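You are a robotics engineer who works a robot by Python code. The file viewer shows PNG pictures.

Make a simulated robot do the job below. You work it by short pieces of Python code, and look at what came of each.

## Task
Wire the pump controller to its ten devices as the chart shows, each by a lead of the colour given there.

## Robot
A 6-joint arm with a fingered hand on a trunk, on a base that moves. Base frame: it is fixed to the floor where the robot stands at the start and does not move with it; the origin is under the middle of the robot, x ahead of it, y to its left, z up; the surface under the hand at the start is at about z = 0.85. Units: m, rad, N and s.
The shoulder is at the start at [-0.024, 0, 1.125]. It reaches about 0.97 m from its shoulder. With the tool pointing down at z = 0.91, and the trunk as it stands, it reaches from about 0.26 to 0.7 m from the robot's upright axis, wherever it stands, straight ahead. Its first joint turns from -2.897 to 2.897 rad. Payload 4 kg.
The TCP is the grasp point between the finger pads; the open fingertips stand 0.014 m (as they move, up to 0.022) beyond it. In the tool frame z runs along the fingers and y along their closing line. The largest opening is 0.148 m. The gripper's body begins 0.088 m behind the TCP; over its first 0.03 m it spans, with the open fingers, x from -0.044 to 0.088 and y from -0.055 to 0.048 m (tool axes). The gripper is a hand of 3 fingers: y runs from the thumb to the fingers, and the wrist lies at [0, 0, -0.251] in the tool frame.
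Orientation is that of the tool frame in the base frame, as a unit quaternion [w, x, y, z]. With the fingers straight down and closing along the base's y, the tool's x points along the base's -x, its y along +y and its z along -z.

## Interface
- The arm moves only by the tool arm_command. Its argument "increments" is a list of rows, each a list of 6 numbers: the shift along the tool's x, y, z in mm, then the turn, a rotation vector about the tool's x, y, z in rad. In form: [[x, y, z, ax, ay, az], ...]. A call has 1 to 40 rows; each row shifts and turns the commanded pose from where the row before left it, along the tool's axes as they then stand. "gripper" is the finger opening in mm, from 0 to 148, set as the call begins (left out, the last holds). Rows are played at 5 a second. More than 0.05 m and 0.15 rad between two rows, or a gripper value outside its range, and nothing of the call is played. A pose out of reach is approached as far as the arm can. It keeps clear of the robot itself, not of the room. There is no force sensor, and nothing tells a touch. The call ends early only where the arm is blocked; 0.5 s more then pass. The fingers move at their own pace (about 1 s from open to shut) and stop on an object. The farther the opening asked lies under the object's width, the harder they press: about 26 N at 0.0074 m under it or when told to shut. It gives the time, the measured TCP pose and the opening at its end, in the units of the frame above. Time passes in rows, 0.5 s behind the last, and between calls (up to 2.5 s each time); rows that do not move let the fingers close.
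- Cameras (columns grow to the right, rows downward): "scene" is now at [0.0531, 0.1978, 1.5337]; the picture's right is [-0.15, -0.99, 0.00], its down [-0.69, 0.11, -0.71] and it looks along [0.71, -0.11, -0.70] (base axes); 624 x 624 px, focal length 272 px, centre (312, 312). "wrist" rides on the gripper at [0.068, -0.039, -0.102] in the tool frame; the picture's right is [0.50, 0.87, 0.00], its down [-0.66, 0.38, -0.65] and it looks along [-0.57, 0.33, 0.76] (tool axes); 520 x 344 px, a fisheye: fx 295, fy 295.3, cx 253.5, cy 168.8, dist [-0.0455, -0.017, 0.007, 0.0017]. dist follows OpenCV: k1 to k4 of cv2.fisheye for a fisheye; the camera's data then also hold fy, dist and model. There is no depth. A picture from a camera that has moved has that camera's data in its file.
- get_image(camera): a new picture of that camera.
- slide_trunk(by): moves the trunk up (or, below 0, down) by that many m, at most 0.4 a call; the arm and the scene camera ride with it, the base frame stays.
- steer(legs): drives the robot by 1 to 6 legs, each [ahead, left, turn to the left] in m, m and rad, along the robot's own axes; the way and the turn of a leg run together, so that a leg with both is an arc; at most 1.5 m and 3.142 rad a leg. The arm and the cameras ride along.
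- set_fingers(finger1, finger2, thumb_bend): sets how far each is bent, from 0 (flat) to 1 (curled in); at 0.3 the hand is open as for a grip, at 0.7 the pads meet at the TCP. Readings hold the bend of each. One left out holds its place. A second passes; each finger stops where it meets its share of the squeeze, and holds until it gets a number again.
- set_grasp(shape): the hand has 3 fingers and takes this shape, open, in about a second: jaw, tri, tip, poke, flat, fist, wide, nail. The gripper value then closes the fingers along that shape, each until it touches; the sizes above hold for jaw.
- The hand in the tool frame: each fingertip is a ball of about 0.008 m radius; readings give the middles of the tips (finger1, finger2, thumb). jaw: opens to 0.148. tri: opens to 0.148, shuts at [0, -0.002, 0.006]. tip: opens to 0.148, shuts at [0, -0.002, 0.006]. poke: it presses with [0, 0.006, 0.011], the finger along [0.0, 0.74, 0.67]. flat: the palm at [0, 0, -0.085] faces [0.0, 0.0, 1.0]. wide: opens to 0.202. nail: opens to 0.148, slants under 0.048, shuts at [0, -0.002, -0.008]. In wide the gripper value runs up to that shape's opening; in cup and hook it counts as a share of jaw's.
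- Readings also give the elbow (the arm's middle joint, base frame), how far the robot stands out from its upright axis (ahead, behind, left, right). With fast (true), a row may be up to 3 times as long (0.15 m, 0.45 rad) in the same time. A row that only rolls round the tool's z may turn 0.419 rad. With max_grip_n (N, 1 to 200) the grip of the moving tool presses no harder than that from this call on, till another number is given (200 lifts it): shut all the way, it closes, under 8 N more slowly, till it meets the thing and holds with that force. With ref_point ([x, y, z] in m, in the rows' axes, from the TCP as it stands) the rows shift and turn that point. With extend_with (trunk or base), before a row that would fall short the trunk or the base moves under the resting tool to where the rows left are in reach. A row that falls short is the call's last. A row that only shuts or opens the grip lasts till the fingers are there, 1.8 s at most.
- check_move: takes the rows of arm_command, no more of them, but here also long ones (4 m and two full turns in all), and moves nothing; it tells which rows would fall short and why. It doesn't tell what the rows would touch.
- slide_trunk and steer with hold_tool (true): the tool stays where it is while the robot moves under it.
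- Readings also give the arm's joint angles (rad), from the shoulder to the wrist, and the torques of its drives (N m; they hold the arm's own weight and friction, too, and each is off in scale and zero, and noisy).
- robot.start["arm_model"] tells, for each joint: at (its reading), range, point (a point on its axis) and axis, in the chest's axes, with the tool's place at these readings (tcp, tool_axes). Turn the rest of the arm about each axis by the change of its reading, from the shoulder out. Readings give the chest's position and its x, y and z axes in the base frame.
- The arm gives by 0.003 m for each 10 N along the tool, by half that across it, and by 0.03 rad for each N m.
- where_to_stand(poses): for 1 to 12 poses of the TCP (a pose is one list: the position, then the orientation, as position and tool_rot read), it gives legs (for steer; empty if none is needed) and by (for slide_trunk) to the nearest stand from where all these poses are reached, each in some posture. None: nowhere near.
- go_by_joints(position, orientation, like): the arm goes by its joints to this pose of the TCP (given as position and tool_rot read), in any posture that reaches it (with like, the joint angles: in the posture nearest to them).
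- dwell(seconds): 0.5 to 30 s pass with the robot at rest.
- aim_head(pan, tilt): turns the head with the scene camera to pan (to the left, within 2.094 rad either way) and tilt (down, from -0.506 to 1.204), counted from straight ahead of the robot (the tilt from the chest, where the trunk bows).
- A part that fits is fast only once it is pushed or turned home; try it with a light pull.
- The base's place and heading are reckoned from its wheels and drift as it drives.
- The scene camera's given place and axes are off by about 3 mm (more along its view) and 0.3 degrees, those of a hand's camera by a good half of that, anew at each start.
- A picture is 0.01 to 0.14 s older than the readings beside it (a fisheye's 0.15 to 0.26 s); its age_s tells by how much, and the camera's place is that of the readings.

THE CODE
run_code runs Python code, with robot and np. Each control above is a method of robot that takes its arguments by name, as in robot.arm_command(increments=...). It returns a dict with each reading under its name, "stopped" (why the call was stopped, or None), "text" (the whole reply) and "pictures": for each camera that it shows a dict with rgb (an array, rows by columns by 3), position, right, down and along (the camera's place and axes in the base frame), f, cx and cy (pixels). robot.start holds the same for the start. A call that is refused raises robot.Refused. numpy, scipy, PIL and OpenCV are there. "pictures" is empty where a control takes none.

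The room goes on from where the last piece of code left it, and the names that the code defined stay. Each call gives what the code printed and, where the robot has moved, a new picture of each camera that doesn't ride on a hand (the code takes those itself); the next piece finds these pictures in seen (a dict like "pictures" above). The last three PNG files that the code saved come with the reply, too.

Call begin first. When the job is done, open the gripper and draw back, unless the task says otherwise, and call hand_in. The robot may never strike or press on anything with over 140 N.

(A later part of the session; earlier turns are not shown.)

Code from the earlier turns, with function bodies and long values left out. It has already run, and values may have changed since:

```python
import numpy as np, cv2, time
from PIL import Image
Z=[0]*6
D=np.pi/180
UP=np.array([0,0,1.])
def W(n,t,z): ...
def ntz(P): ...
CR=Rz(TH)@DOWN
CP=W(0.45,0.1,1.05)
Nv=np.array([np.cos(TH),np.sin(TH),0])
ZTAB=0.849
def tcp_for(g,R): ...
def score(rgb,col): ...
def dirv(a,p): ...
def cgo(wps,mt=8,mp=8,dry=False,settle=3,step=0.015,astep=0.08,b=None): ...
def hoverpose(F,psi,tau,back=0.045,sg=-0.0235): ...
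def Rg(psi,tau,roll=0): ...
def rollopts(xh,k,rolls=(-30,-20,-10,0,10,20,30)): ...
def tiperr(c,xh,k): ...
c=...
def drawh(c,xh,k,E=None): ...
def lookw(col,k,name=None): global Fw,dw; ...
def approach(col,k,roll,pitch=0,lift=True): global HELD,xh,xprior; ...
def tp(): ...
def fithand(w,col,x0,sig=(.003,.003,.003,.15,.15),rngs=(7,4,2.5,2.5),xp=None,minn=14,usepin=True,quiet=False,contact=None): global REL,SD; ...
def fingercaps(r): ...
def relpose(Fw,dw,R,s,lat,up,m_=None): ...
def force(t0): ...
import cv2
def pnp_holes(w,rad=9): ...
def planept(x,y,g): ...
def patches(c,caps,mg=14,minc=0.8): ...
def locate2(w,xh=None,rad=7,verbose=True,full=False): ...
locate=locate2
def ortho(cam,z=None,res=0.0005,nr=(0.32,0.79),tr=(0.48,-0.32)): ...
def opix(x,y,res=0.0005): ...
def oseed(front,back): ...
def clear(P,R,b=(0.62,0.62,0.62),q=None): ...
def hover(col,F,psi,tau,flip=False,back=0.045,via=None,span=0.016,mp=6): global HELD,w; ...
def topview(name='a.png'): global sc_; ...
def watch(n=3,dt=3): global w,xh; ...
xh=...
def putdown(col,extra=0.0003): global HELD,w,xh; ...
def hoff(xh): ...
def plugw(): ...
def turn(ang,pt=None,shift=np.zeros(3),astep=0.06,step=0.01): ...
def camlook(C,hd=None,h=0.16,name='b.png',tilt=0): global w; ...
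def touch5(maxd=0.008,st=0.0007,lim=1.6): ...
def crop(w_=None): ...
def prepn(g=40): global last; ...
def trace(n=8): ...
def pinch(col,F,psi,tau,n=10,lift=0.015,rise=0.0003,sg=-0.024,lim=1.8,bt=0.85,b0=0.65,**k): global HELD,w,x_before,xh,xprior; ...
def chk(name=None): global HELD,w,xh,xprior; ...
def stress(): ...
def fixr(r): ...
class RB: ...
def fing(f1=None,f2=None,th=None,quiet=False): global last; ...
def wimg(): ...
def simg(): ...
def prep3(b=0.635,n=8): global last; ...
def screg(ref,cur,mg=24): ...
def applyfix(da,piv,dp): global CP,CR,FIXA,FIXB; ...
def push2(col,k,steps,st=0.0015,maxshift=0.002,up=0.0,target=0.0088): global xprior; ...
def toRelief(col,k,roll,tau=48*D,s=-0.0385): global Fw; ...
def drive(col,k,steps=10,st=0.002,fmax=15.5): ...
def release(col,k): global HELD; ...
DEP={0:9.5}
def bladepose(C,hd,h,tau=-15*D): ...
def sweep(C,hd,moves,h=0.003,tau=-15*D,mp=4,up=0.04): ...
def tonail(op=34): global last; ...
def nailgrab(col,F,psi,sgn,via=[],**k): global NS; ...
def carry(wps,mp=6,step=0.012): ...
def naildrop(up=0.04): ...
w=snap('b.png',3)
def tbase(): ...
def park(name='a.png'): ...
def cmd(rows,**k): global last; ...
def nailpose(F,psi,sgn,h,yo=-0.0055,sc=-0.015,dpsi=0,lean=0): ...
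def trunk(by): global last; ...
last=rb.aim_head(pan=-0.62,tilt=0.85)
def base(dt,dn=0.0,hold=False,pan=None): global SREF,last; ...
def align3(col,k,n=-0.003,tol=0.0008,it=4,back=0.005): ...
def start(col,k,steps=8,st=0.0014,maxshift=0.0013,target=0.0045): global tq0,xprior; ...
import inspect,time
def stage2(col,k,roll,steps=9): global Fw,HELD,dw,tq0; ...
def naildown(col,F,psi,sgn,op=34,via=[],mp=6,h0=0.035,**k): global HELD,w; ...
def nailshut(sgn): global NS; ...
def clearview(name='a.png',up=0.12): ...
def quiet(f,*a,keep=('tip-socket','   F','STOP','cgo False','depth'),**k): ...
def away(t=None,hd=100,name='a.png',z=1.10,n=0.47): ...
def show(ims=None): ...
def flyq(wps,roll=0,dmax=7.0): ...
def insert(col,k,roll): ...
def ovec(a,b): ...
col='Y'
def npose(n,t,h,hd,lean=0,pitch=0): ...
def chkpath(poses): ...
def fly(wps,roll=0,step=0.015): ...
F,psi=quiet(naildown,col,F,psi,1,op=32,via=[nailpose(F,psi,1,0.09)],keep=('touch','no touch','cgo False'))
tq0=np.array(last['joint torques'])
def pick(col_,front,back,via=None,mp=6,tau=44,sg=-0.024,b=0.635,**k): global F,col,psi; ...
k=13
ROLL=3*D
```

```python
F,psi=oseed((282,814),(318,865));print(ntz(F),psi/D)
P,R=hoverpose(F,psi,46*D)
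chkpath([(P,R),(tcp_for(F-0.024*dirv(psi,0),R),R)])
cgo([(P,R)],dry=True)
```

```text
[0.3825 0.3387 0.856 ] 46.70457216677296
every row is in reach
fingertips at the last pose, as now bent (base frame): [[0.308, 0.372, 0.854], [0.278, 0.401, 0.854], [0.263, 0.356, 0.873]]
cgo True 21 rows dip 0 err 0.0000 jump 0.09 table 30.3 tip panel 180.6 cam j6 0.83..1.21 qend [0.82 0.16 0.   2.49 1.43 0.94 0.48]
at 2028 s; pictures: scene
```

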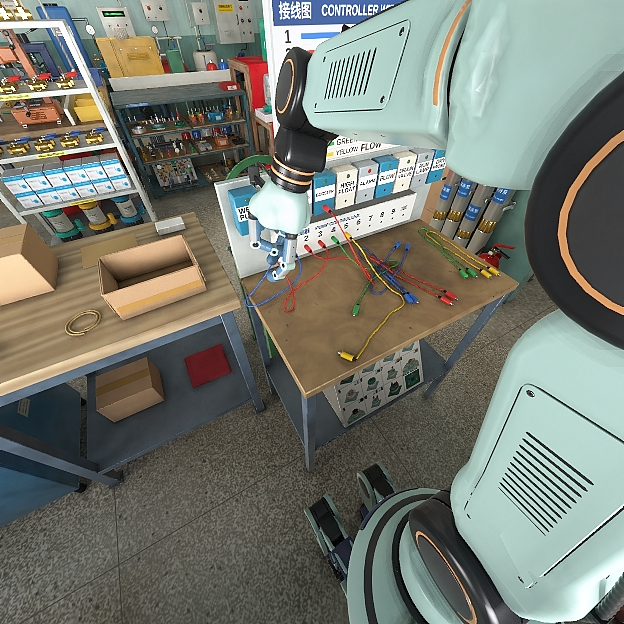

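```python
pick('Y',(F,psi),None,tau=46,sg=-0.025)
k=12;ROLL=5*D
rollopts(xh,k,(0,5,10))
if REL[:2,2].mean()<0.0056:
    flyq([(0.42,0.36,0.95,55,5),(0.48,0.38,1.10,60,15),(0.56,0.37,1.17,50,20)])
    flyq([(0.65,0.30,1.12,30,12),(0.69,0.265,1.06,15,3)],roll=ROLL)
    show(quiet(approach,col,k,ROLL,lift=False))
```

```text
[0.3825 0.3387 0.856 ] 46.70457216677296
hover 
cgo True 16 rows dip 0 err 0.0000 jump 0.11 table 31.0 tip panel 183.1 cam j6 0.83..1.19 qend [0.82 0.16 0.   2.49 1.43 0.94 0.48]
coarse 0.99 moved 3.5 mm
fit ntz [0.3827 0.3389 0.8556] psi 45.4 pitch 0.7 {0: (45, 0.08), 1: (13, -0.09), 3: (9, -0.01)}
pinch 
tips rel plug (along,left,up) f1,f2,th [[-23.5, -18.9, 16.1], [-23.7, 17.4, 15.9], [-69.1, -1.3, 34.7]]
tips rel plug (along,left,up) f1,f2,th [[-24.5, -17.3, 9.2], [-25.1, 19.0, 9.2], [-70.5, -0.4, 27.4]]
tips rel plug (along,left,up) f1,f2,th [[-24.6, -19.4, 5.3], [-25.1, 16.9, 5.3], [-70.5, -2.3, 23.6]]
touch after 6.5 mm [ 1.81  0.81 -1.53] z 0.8679
tips rel plug (along,left,up) f1,f2,th [[-22.0, -14.7, 3.3], [-27.4, 12.5, 4.2], [-70.8, -8.8, 19.3]]
depth 8.9 h0 6.9
[[10.7, 4.6, 4.5], [-13.9, 8.4, 3.5], [0.3, 28.4, -38.9]] [[-24.1, -13.3, 9.7], [-28.3, 11.2, 8.0], [-70.9, -4.2, 26.7]] tau 41.2 yaw 1.6
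12 0: j5 0.48 j6 0.58/0.53 j7 2.52 e0.000
   5: j5 0.60 j6 0.64/0.60 j7 2.45 e0.000
   10: j5 0.71 j6 0.70/0.67 j7 2.41 e0.000
at 2053 s; pictures: scene, b.png, a.png
```

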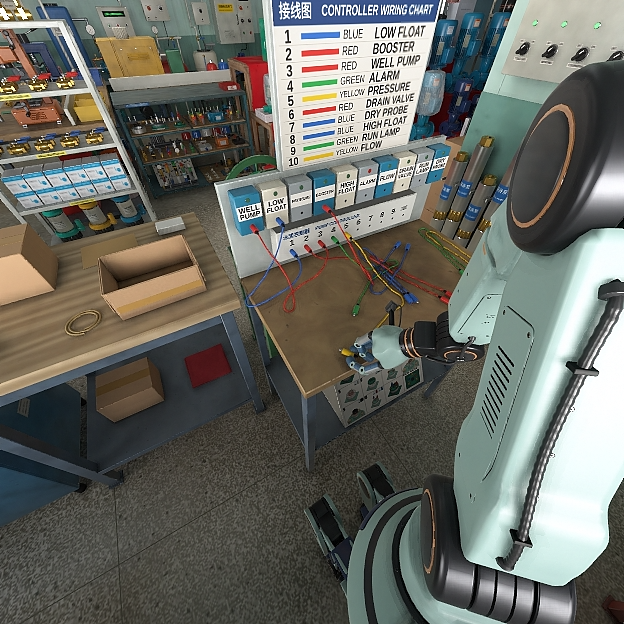

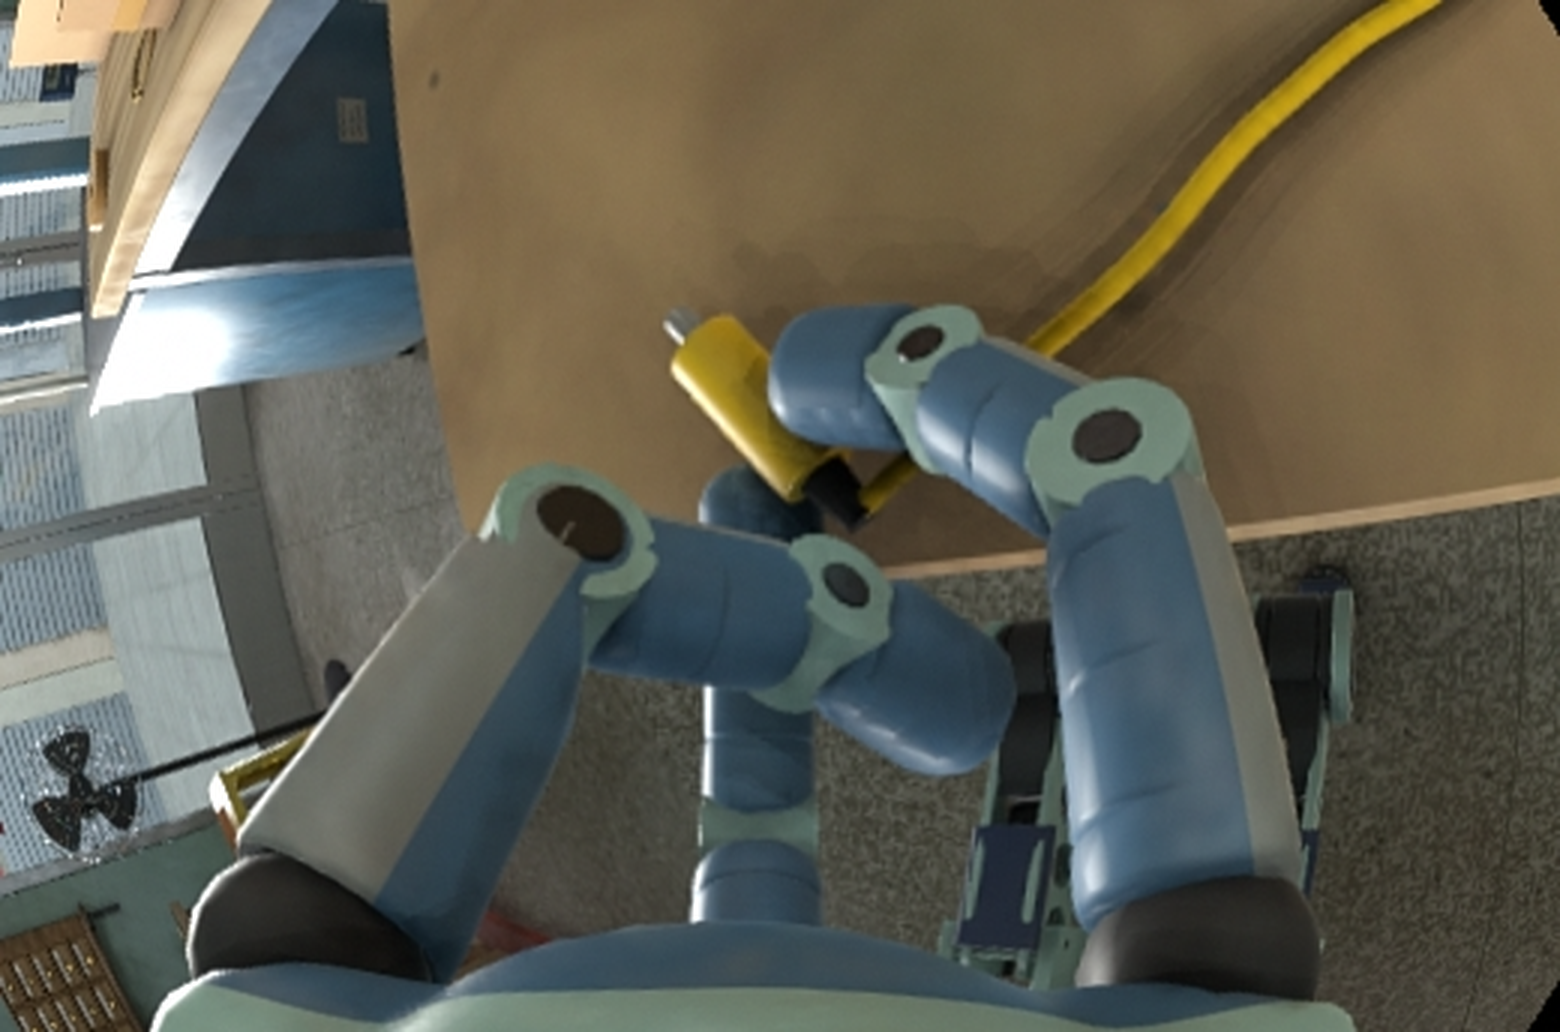

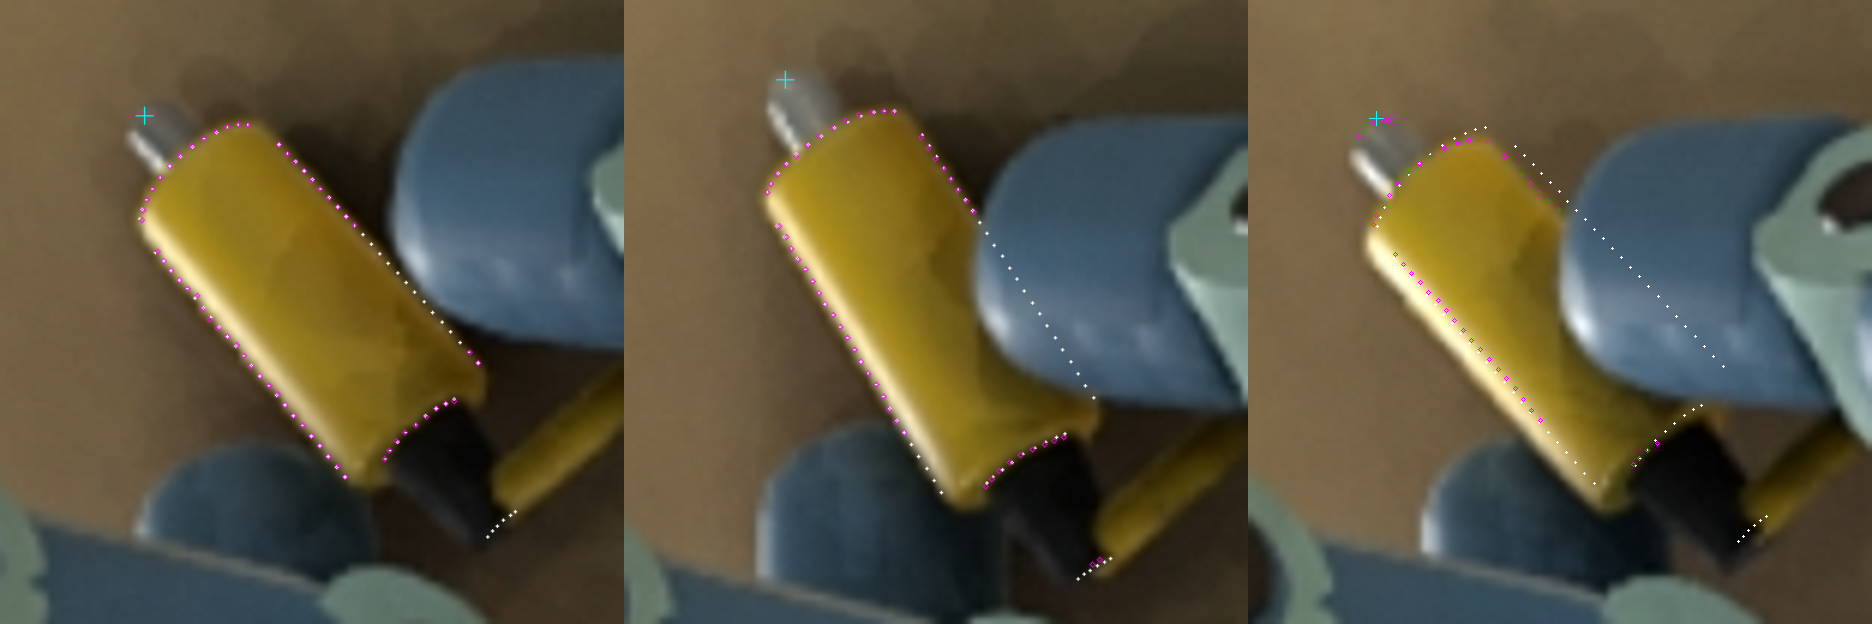

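```python
im=w['rgb'];print(im[128,225:245].astype(int).tolist())
sc=score(im,'Y');print(np.round(sc[128,225:245],2))
a=sc[85:190,205:310];a=(a-np.percentile(a,1))/(np.percentile(a,99)-np.percentile(a,1))
Image.fromarray(np.hstack([cv2.resize(im[85:190,205:310],None,fx=6,fy=6,interpolation=cv2.INTER_NEAREST),cv2.resize(np.dstack([np.clip(a,0,1)*255]*3).astype(np.uint8),None,fx=6,fy=6,interpolation=cv2.INTER_NEAREST)])).save('a.png')
```

```text
[[106, 86, 55], [131, 113, 80], [181, 168, 133], [247, 239, 203], [255, 255, 220], [255, 254, 205], [251, 234, 171], [223, 199, 121], [202, 174, 81], [189, 160, 56], [178, 150, 41], [174, 146, 35], [169, 142, 31], [165, 138, 30], [162, 136, 31], [158, 132, 31], [155, 130, 33], [150, 125, 32], [143, 119, 30], [137, 113, 29]]
[ 41.   42.   41.5  40.   35.   49.5  71.5  90.  107.  118.5 123.  125.  124.5 121.5 118.  114.  109.5 105.5 101.   96. ]
at 2053 s; pictures: a.png
```

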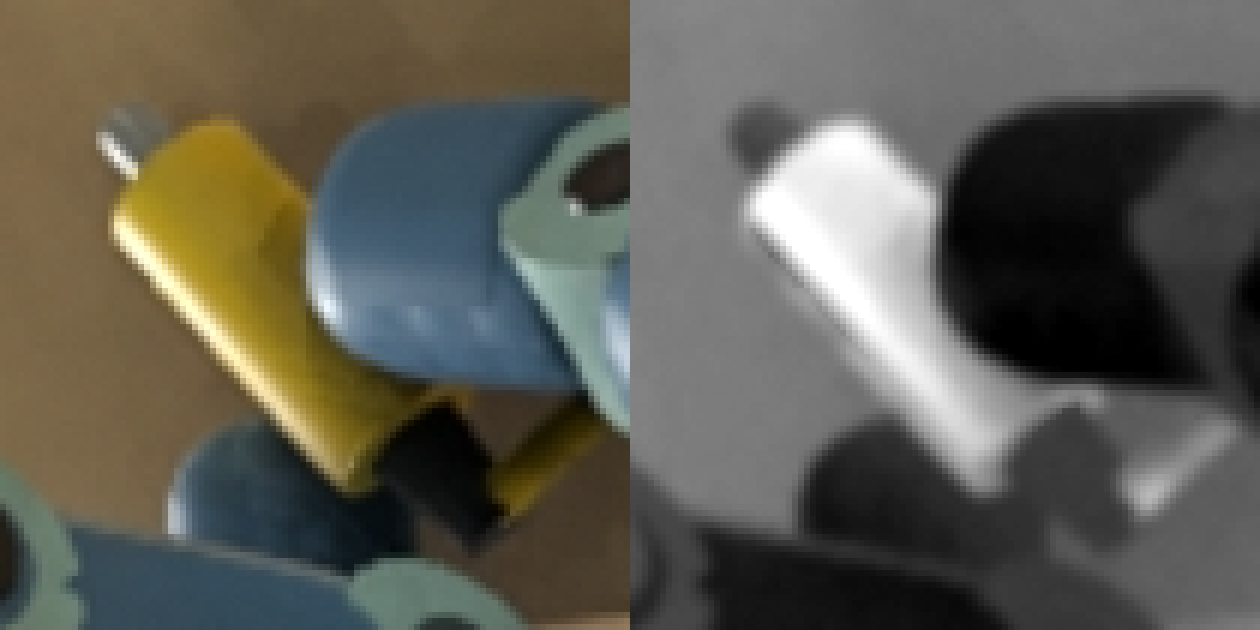

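```python
YB=0.62
def score(rgb,col):
    f=rgb.astype(np.float32);r,g,b=f[...,0],f[...,1],f[...,2]
    return {'B':b-0.75*g-0.25*r,'R':r-g,'G':g-0.6*r-0.4*b,'Y':0.5*(r+g)-YB*b}[col]
x0=xh.copy();x0[:3]+=np.array([-0.001,0.002,-0.003])
xh,im=fithand(w,col,x0,sig=(.005,.005,.005,.15,.15),xp=x0,rngs=(8,5,2.5,2.5));HELD=xh;xprior=xh.copy();Image.fromarray(im).save('a.png')
```

```text
hand tip [ -2.1 -14.7  31.4] tau 44.1 yaw -0.7 r 6.97 n [24, 13, 5, 1, 9] sd 0.8 maxres 0.14 rel [[-23.5, -12.4, 5.9], [-26.6, 12.2, 4.0], [-70.6, -1.4, 20.5]]
at 2053 s; pictures: a.png
```

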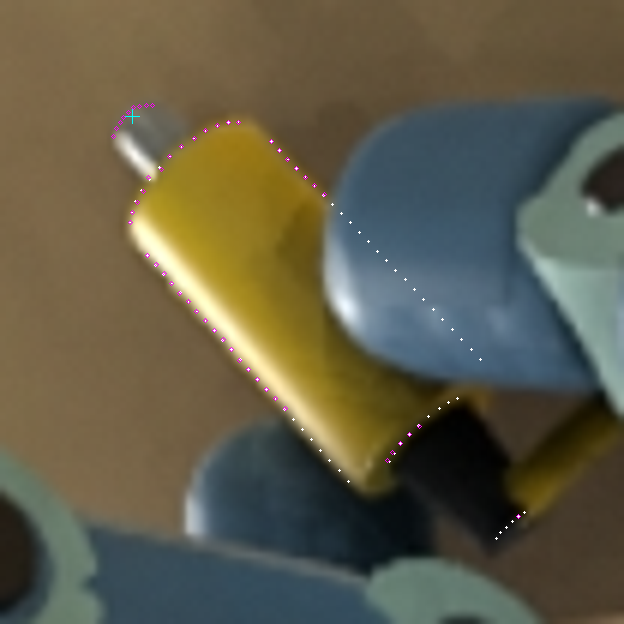

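```python
flyq([(0.42,0.36,0.95,52,3),(0.48,0.37,1.09,55,8)])
flyq([(0.56,0.36,1.15,45,10),(0.64,0.30,1.11,28,6)],roll=ROLL)
YB=1.0
flyq([(0.69,0.265,1.06,15,2)],roll=ROLL)
show(quiet(approach,col,k,ROLL,lift=False))
```

```text
fly 
   px [[234.7, 116.3], [265.8, 149.1]] tau 45.8 yaw -2.5 s -24.1 depth 3.1 corr 4.7 [[10.7, 4.6, 4.5], [-13.9, 8.4, 3.5]]
fly 
   px [[234.1, 115.9], [265.7, 149.1]] tau 42.7 yaw -0.7 s -24.8 depth 5.2 corr 4.9 [[10.7, 4.6, 4.5], [-13.9, 8.4, 3.5]]
fly 
   px [[234.7, 117.1], [266.1, 149.5]] tau 45.1 yaw -2.7 s -24.1 depth 3.8 corr 4.7 [[10.7, 4.6, 4.5], [-13.9, 8.4, 3.5]]
approach 
[-23.4  -4.2   0.9] axis yaw -0.4 pitch -0.3 | [-23.1, -11.8, 5.1 tau 45.3 yaw -2.8
[-14.2  -0.6   0.7] axis yaw -0.4 pitch 0.3 | [-23.1, -11.7, 5.0 tau 44.9 yaw -2.9
at 2064 s; pictures: scene, a.png, b.png
```

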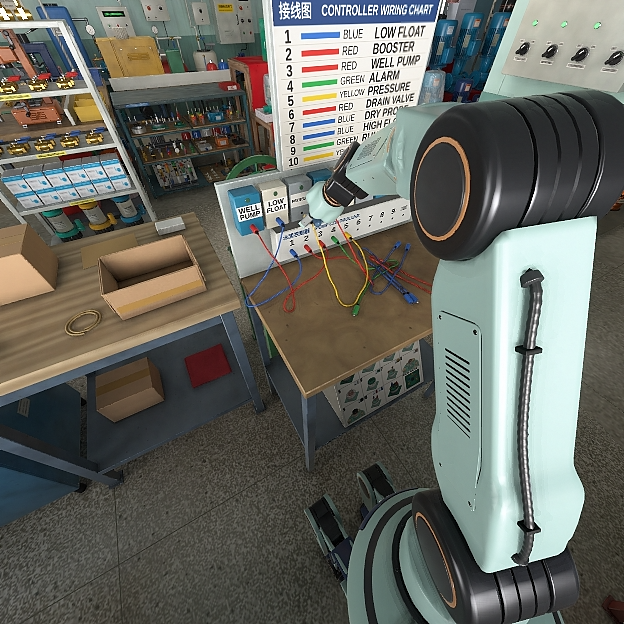

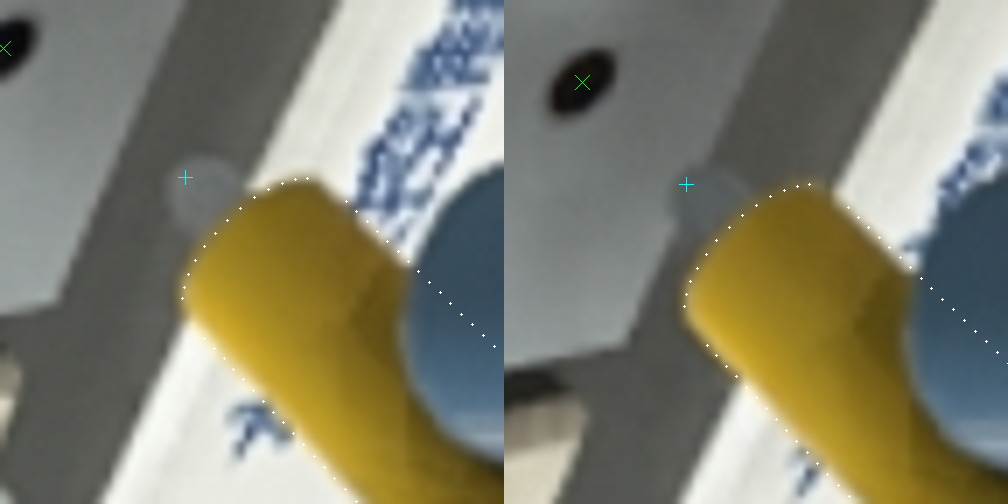

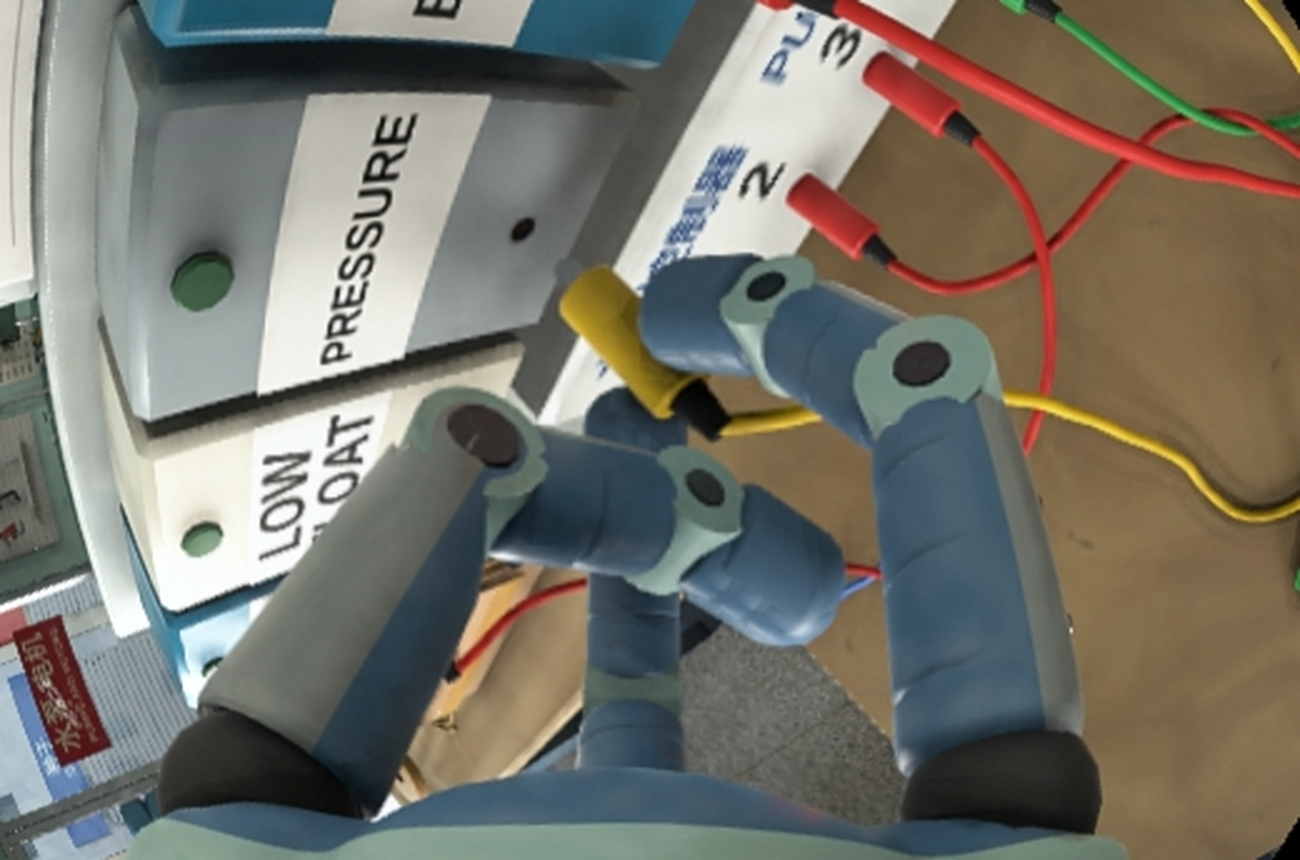

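```python
insert(col,k,ROLL)
cgo([(CP+0.05*UP-0.06*Nv,CR),(W(0.47,0.47,1.13),Rg(80*D,20*D))],step=0.03,astep=0.12,settle=1)
base(-0.30,pan=-0.35);topview('c.png')
```

```text
align3 
[-3.3  0.5  0.3] axis yaw 0.1 pitch 0.3 | [-23.1, -11.7, 5.0 tau 44.9 yaw -3.1
start 
[-2.8 -0.2  0.4] axis yaw 0.1 pitch 0.0 | [-23.1, -11.6, 4.9 tau 45.2 yaw -3.1   F [-0.2 -0.  -0.1] s -24.1
[-1.8 -1.   0.6] axis yaw 0.6 pitch -0.4 | [-22.9, -11.3, 4.3 tau 45.7 yaw -3.5   F [-0.1 -0.1 -0.2] s -23.8
[-2.  -1.5  2.5] axis yaw 2.0 pitch -1.0 | [-22.3, -10.6, 3.2 tau 46.4 yaw -4.9   F [ 1.1  0.2 -0. ] s -22.9
[-1.4 -1.5  2.4] axis yaw 2.5 pitch -1.0 | [-22.1, -10.4, 3.2 tau 46.4 yaw -5.3   F [2.  0.2 0.4] s -23.1
[ 0.1 -1.1  2. ] axis yaw 1.6 pitch 0.3 | [-21.8, -11.0, 4.2 tau 45.0 yaw -4.6   F [ 3.5  0.2 -0.5] s -23.2
[ 1.4 -1.   1.7] axis yaw 0.1 pitch 2.6 | [-21.9, -12.0, 4.3 tau 42.6 yaw -3.3   F [ 4.9  0.4 -0.3] s -23.5
[ 2.3 -0.8  1.5] axis yaw 0.0 pitch 3.2 | [-21.8, -12.2, 4.7 tau 41.9 yaw -3.2   F [ 5.1  0.1 -0.2] s -23.4
[ 2.5 -0.9  1.6] axis yaw 0.8 pitch 1.1 | [-21.6, -12.0, 4.9 tau 44.1 yaw -3.7   F [ 5.7  0.2 -0.4] s -22.6
[ 2.7 -1.   1.7] axis yaw 0.5 pitch 1.9 | [-21.1, -11.1, 6.2 tau 43.2 yaw -3.6   F [ 6.3  0.2 -0.2] s -21.7
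[ 3.4 -0.8  1.4] axis yaw -0.4 pitch 4.8 | [-19.5, -11.7, 7.8 tau 40.3 yaw -2.9   F [ 4.4 -0.1  0.4] s -20.4
bend [0.61, 0.61, 1.0] [[20.8, 11.3, 5.9], [-21.7, 13.0, 6.2], [0.0, 28.0, -38.3]] 
hand tip [ -3.6 -14.3  30.9] tau 39.9 yaw -3.2 r 6.76 n [48, 13, 9, 6] sd 0.7 maxres 0.13 rel [[-27.7, -22.3, 2.8], [-26.5, 20.2, 1.5], [-67.6, 0.8, 26.0]]
no landmarks
tip-socket (n,t,z) mm [0.4 4.3 0.9] axis yaw -0.1 pitch 5.4
   tq [-0.04, -19.38, 0.45, -7.71, 0.3, -0.55, 0.03] tool-cmd [ 0.4 -1.2  1.1]

Traceback (most recent call last):
  File "code244", line 1, in <module>
    insert(col,k,ROLL)
    ~~~~~~^^^^^^^^^^^^
  File "code214", line 6, in insert
    quiet(stage2,col,k,roll,steps=11)
    ~~~~~^^^^^^^^^^^^^^^^^^^^^^^^^^^^
  File "code209", line 5, in quiet
    with contextlib.redirect_stdout(buf): r=f(*a,**k)
                                            ~^^^^^^^^
  File "code195", line 5, in stage2
    if e[0]<0.0015 or np.linalg.norm(e[1:])>0.004: raise RuntimeError('plug not in the socket')
                                                   ^^^^^^^^^^^^^^^^^^^^^^^^^^^^^^^^^^^^^^^^^^^^
RuntimeError: plug not in the socket
at 2076 s; pictures: scene, a.png, b.png
```

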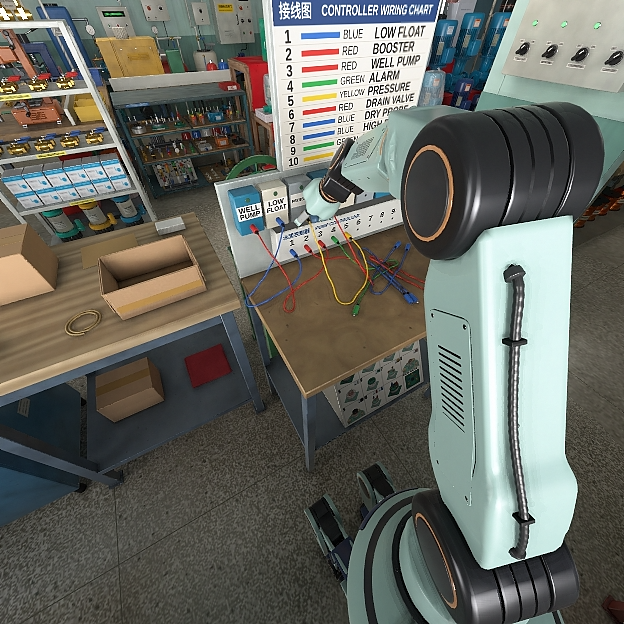

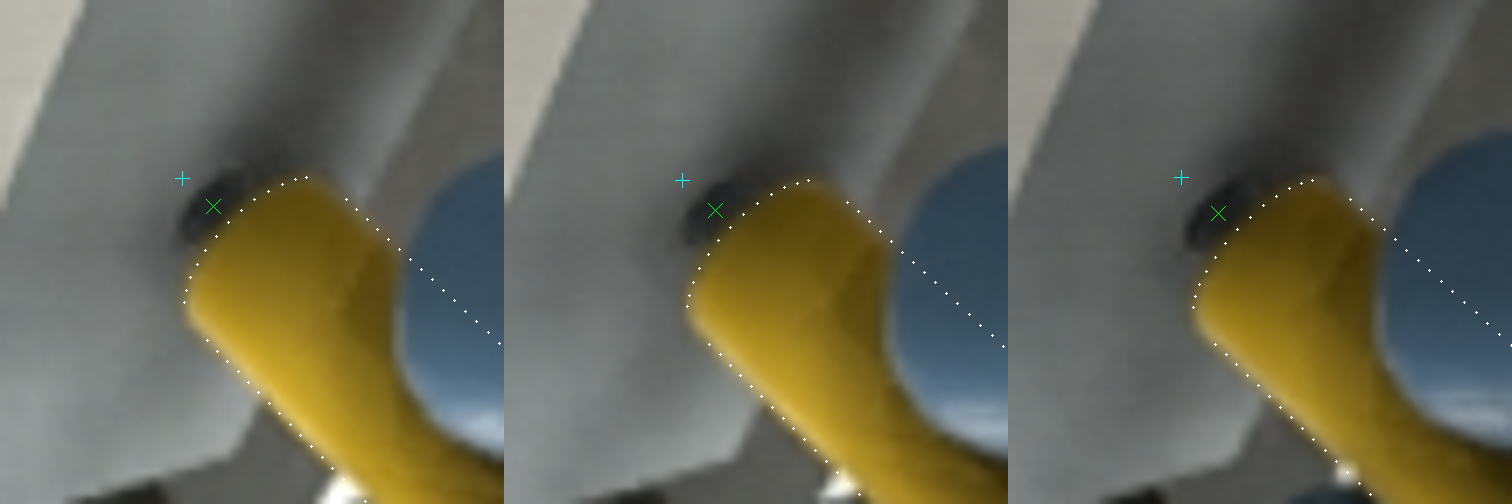

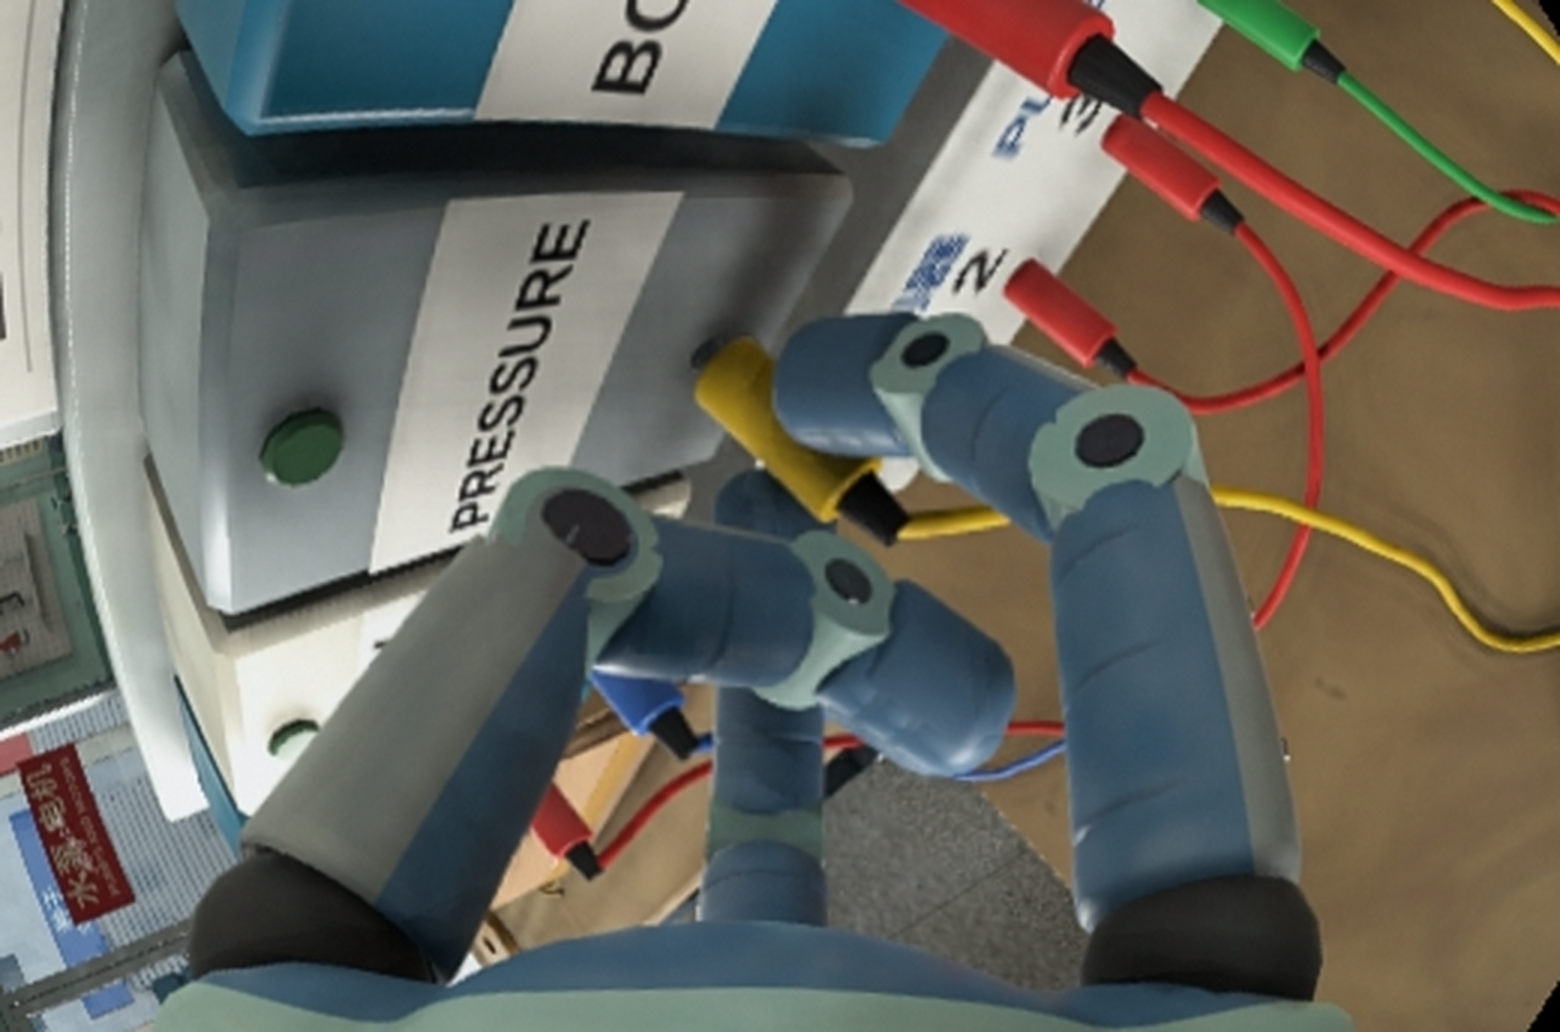

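```python
show([drawh(c,xh,k)])
```

```text
at 2076 s; pictures: a.png, b.png
```

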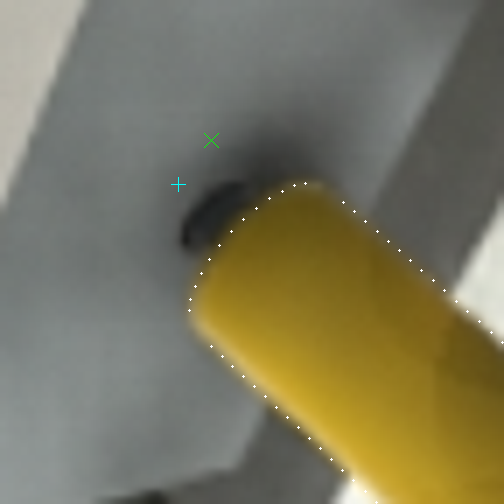

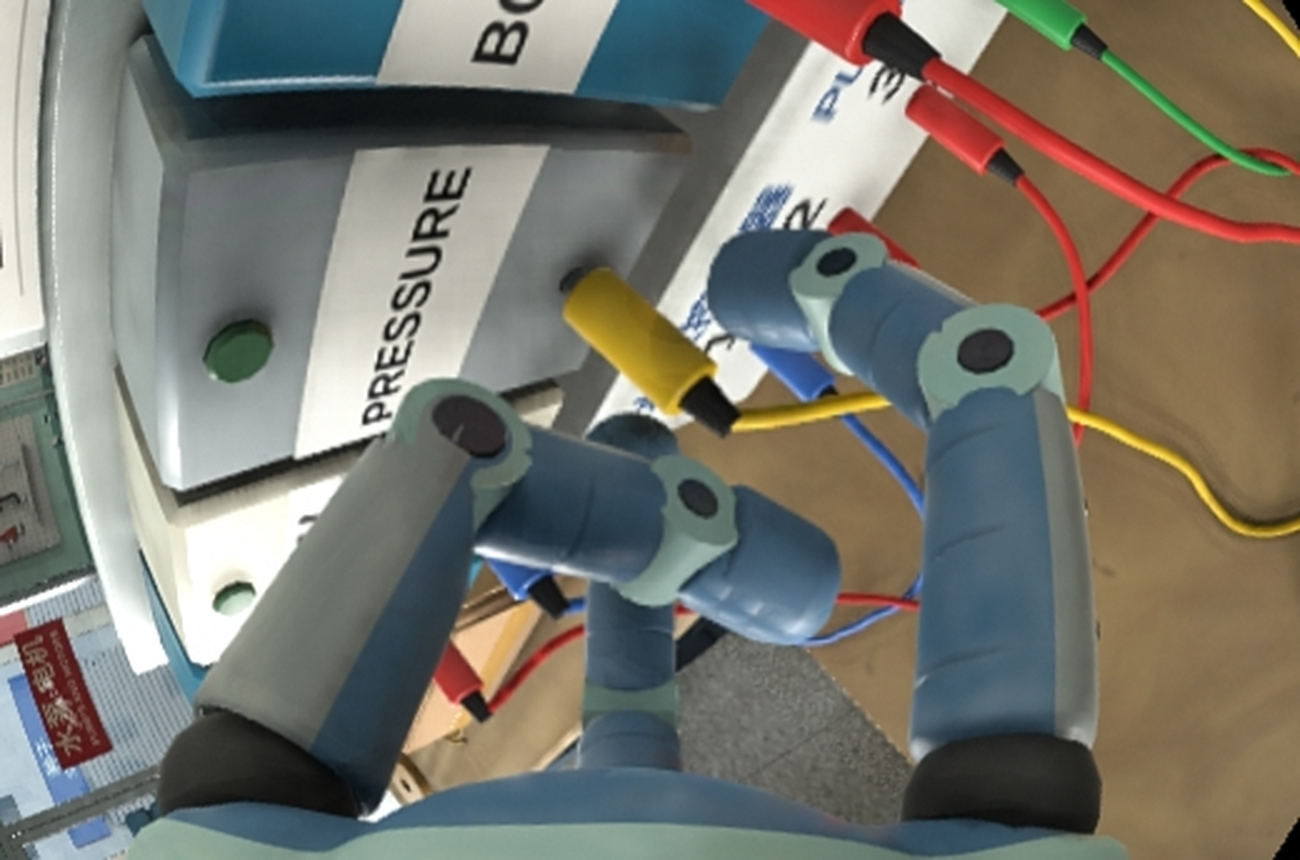

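```python
src=inspect.getsource(locate)
src=src.replace("def locate2(w,xh=None,rad=7,verbose=True,full=False):","def locate3(w,xh=None,rad=7,verbose=True,full=False,x0=None):\n    global XL")
src=src.replace("c=w;x=np.zeros(6)","x=(XL if x0 is None else x0).copy();xq=0.7*x;c=camfix(w,np.zeros(6),x)")
src=src.replace("print('no landmarks');return w,[]","print('no landmarks');c=camfix(w,np.zeros(6),XL);c['R']=camR(c)@R_tc.T;c['P']=c['position']-c['R']@T_tc;return (c,[],[]) if full else (c,[])")
src=src.replace("x[:3]/0.0015,x[3:]/0.003","(x-xq)[:3]/0.0015,(x-xq)[3:]/0.003")
src=src.replace("    if verbose:","    if len(X)>=2 and np.median(rs)<0.5: XL=x.copy()\n    if verbose:")
import linecache
def define(src,name):
    linecache.cache[name]=(len(src),None,src.splitlines(True),name);exec(compile(src,name,'exec'),globals())
define(src,'locate3src')
XL=np.zeros(6)
c,ks=locate3(w,xh,x0=np.r_[0,0,0,W(0.002,-0.004,0)]);print(XL);e=tiperr(c,xh,k)
```

```text
no landmarks
[0. 0. 0. 0. 0. 0.]
tip-socket (n,t,z) mm [0.4 4.3 0.9] axis yaw -0.1 pitch 5.4
at 2076 s; pictures: none, as the robot has not moved
```

```python
c,ks=locate3(w,xh,x0=np.r_[W(0.002,-0.004,0),0,0,0]);print(XL);e=tiperr(c,xh,k)
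locate=locate3
def stage2b(col,k,roll,steps=11):
    global tq0
    toRelief(col,k,roll)
    tq0=np.array(last['joint torques']);cmd([Z],max_grip_n=16);fing(0.70,0.70,None);cmd([Z]*2);lookw(col,k)
    drive(col,k,steps)
if e[0]>0.0015 and np.linalg.norm(e[1:])<0.003:
    quiet(stage2b,col,k,ROLL)
```

```text
marks 3 holes [] shift [ 3.  -4.9  0.5] res med 0.10 holes []
[ 0.0038 -0.0042  0.0004  0.0004 -0.0002 -0.0006]
tip-socket (n,t,z) mm [ 3.4 -0.6  1.4] axis yaw -0.1 pitch 5.4
stage2b 
[ 3.  -0.6  1.1] axis yaw 0.5 pitch 3.8 | [-42.0, -18.8, -4.5 tau 44.0 yaw -1.6
[ 3.3 -0.5  0.8] axis yaw -0.1 pitch 4.2 | [-42.0, -22.0, -3.4 tau 43.6 yaw -0.7
[ 3.1 -0.5  1. ] axis yaw 0.1 pitch 4.2 | [-41.9, -19.9, -3.0 tau 43.6 yaw -0.8
[ 4.4  0.2 -0. ] axis yaw -1.8 pitch 0.6 | [-37.5, -11.0, 1.2 tau 47.0 yaw 1.4
[ 4.7  0.3 -0.1] axis yaw -1.6 pitch 1.7 | [-37.8, -10.3, 1.4 tau 45.8 yaw 1.1   F [ 5.4 -0.4  0.8]
[ 4.7  0.3 -0.1] axis yaw -0.5 pitch 1.9 | [-36.9, -10.5, -0.4 tau 45.7 yaw 0.1   F [ 7.5 -0.3  1. ]
[ 5.   0.3 -0.2] axis yaw -0.6 pitch 1.8 | [-36.5, -10.5, 0.1 tau 45.7 yaw 0.2   F [ 8.4 -0.1  1.2]
[ 4.6 -0.4  0.7] axis yaw -0.5 pitch 1.9 | [-34.4, -9.7, -0.5 tau 45.6 yaw 0.1   F [10.6  0.   1.3]
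[ 6.3 -0.1  0.5] axis yaw -0.1 pitch 2.5 | [-34.4, -10.0, 0.4 tau 45.0 yaw -0.4   F [11.1  0.2  0.6]
[ 8.  -0.2  0.6] axis yaw -0.8 pitch 0.9 | [-34.1, -9.6, -0.5 tau 46.6 yaw 0.5   F [ 8.5 -0.   1.5]
[ 8.4 -0.5  0.9] axis yaw -0.4 pitch 0.8 | [-33.6, -9.4, -1.0 tau 46.8 yaw 0.2   F [10.9 -0.2  1.4]
[ 8.  -0.7  1.1] axis yaw 0.1 pitch -0.4 | [-34.7, -8.5, -3.4 tau 47.9 yaw -0.3   F [14.8 -0.2  1.3]
[ 7.9 -0.8  1.3] axis yaw 0.4 pitch -0.3 | [-33.9, -8.4, -3.3 tau 47.9 yaw -0.5   F [17.5 -0.2  0.5]
at 2091 s; pictures: scene, a.png, b.png
```

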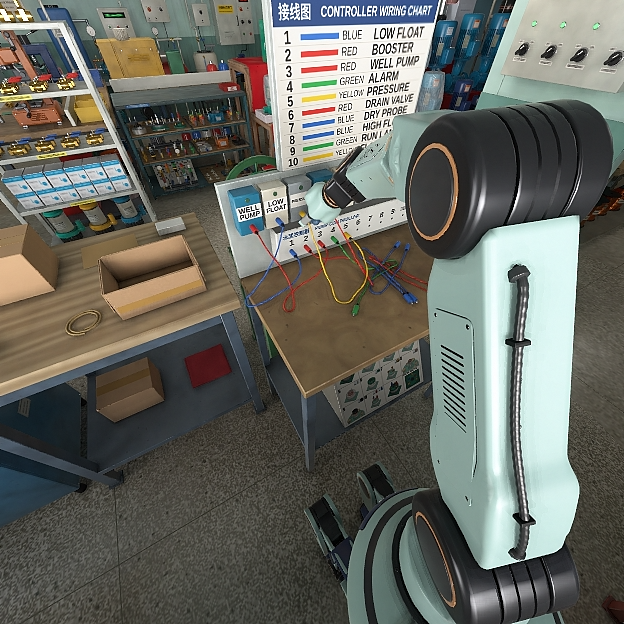

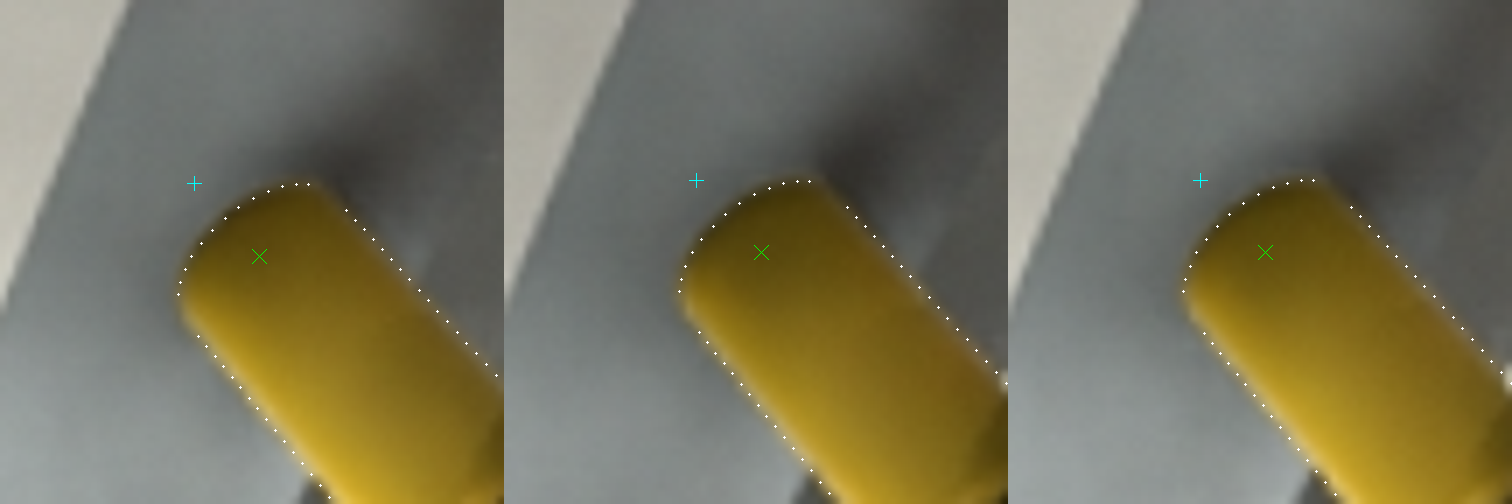

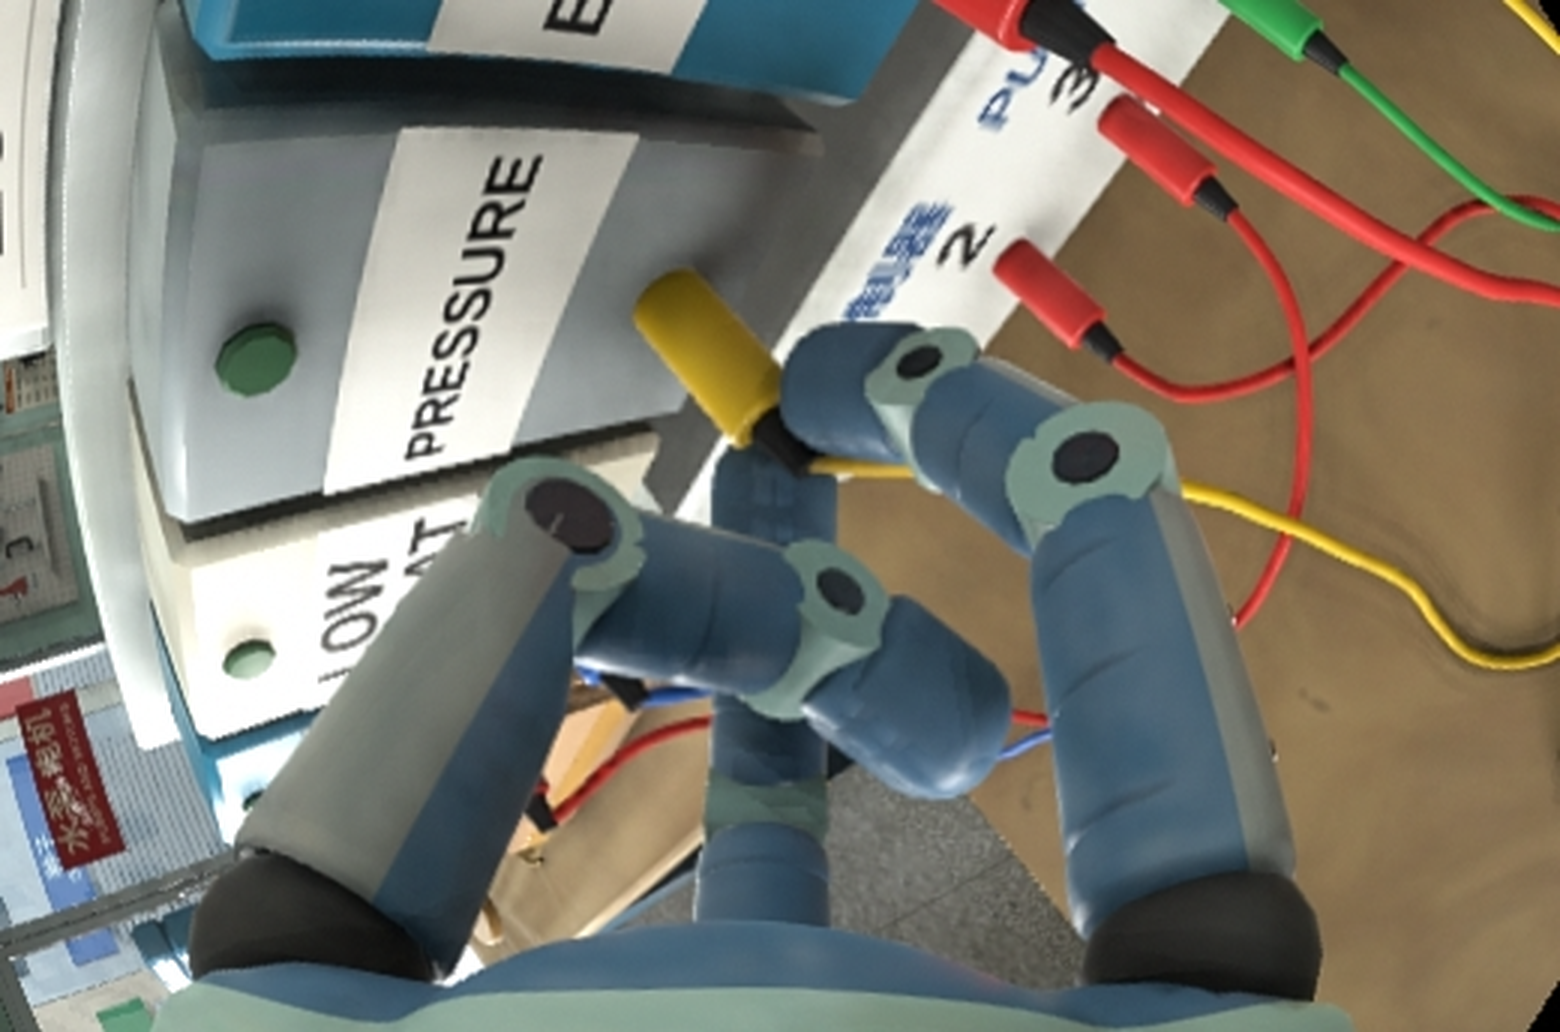

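```python
def insert(col,k,roll):
    quiet(align3,col,k)
    if np.linalg.norm(e[1:])>0.0012: show();raise RuntimeError('not aligned')
    quiet(start,col,k,steps=11,target=0.0033)
    if e[0]+1.2*e[2]<0.0035 or np.linalg.norm(e[1:])>0.003: raise RuntimeError('not started')
    quiet(stage2,col,k,roll,steps=11)
    if e[0]+1.2*e[2]<0.0087: raise RuntimeError('not home')
    im=quiet(release,col,k);DEP[k]=round((e[0]+1.2*e[2])*1000,1);show([im]);print({a:float(b) for a,b in DEP.items()})
im=quiet(release,col,k);DEP[k]=round((e[0]+1.2*e[2])*1000,1);print(DEP[k])
cgo([(CP+0.05*UP-0.06*Nv,CR),(W(0.47,0.47,1.13),Rg(80*D,20*D))],step=0.03,astep=0.12,settle=1)
base(-0.36,pan=-0.30);trunk(0.08);topview('a.png')
camlook(W(0.58,0.02,ZTAB),hd=100*D,h=0.24,name='b.png')
```

```text
release 
[ 8.4 -0.3  0.7] axis yaw 0.2 pitch -0.4 | [-37.2, -21.6, -6.5 tau 48.2 yaw -0.3
9.2
cgo True 15 rows dip 0 err 0.0000 jump 0.10 table 234.0 tip panel 40.9 tip-plug12 j6 0.51..1.26 qend [ 0.06 -0.04  0.    1.64  0.36  1.26  1.8 ]
at ntz [0.4704 0.4719 1.1306] err [0.  1.9 0.6] [-3.5  5.4 -4.3] j [0.052, -0.04, 0.0, 1.641, 0.358, 1.265, 1.805]
[0.0273, 0.0594, 0.177] [] None
resync [0.441  0.1993 1.1306] [-1.3  0.7 -0.3]
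screg 68 panel 35 x [-2.4 -2.2  5.9 -0.2  0.3 -0.1] res med 0.27
tbase 0.047 nbase -0.028
[-0.268, 0.049] [-0.025084755041564058, 0.044162811016362304, 1.1216000000000004] [] [ 1.5  0.6 -0.6]
resync [0.4392 0.1993 1.1308] [0.  1.6 0.4]
cgo True 9 rows dip 0 err 0.0000 jump 0.06 table 122.2 tip panel 50.3 cam j6 0.99..1.03 qend [0.04 0.52 0.   1.47 0.01 1.01 1.55]
at ntz [0.5867 0.0262 0.9864] err [-0.1  0.5  0. ] [0.  0.  0.9] j [0.04, 0.522, 0.0, 1.473, 0.005, 1.009, 1.552]
at 2109 s; pictures: scene, a.png, b.png
```

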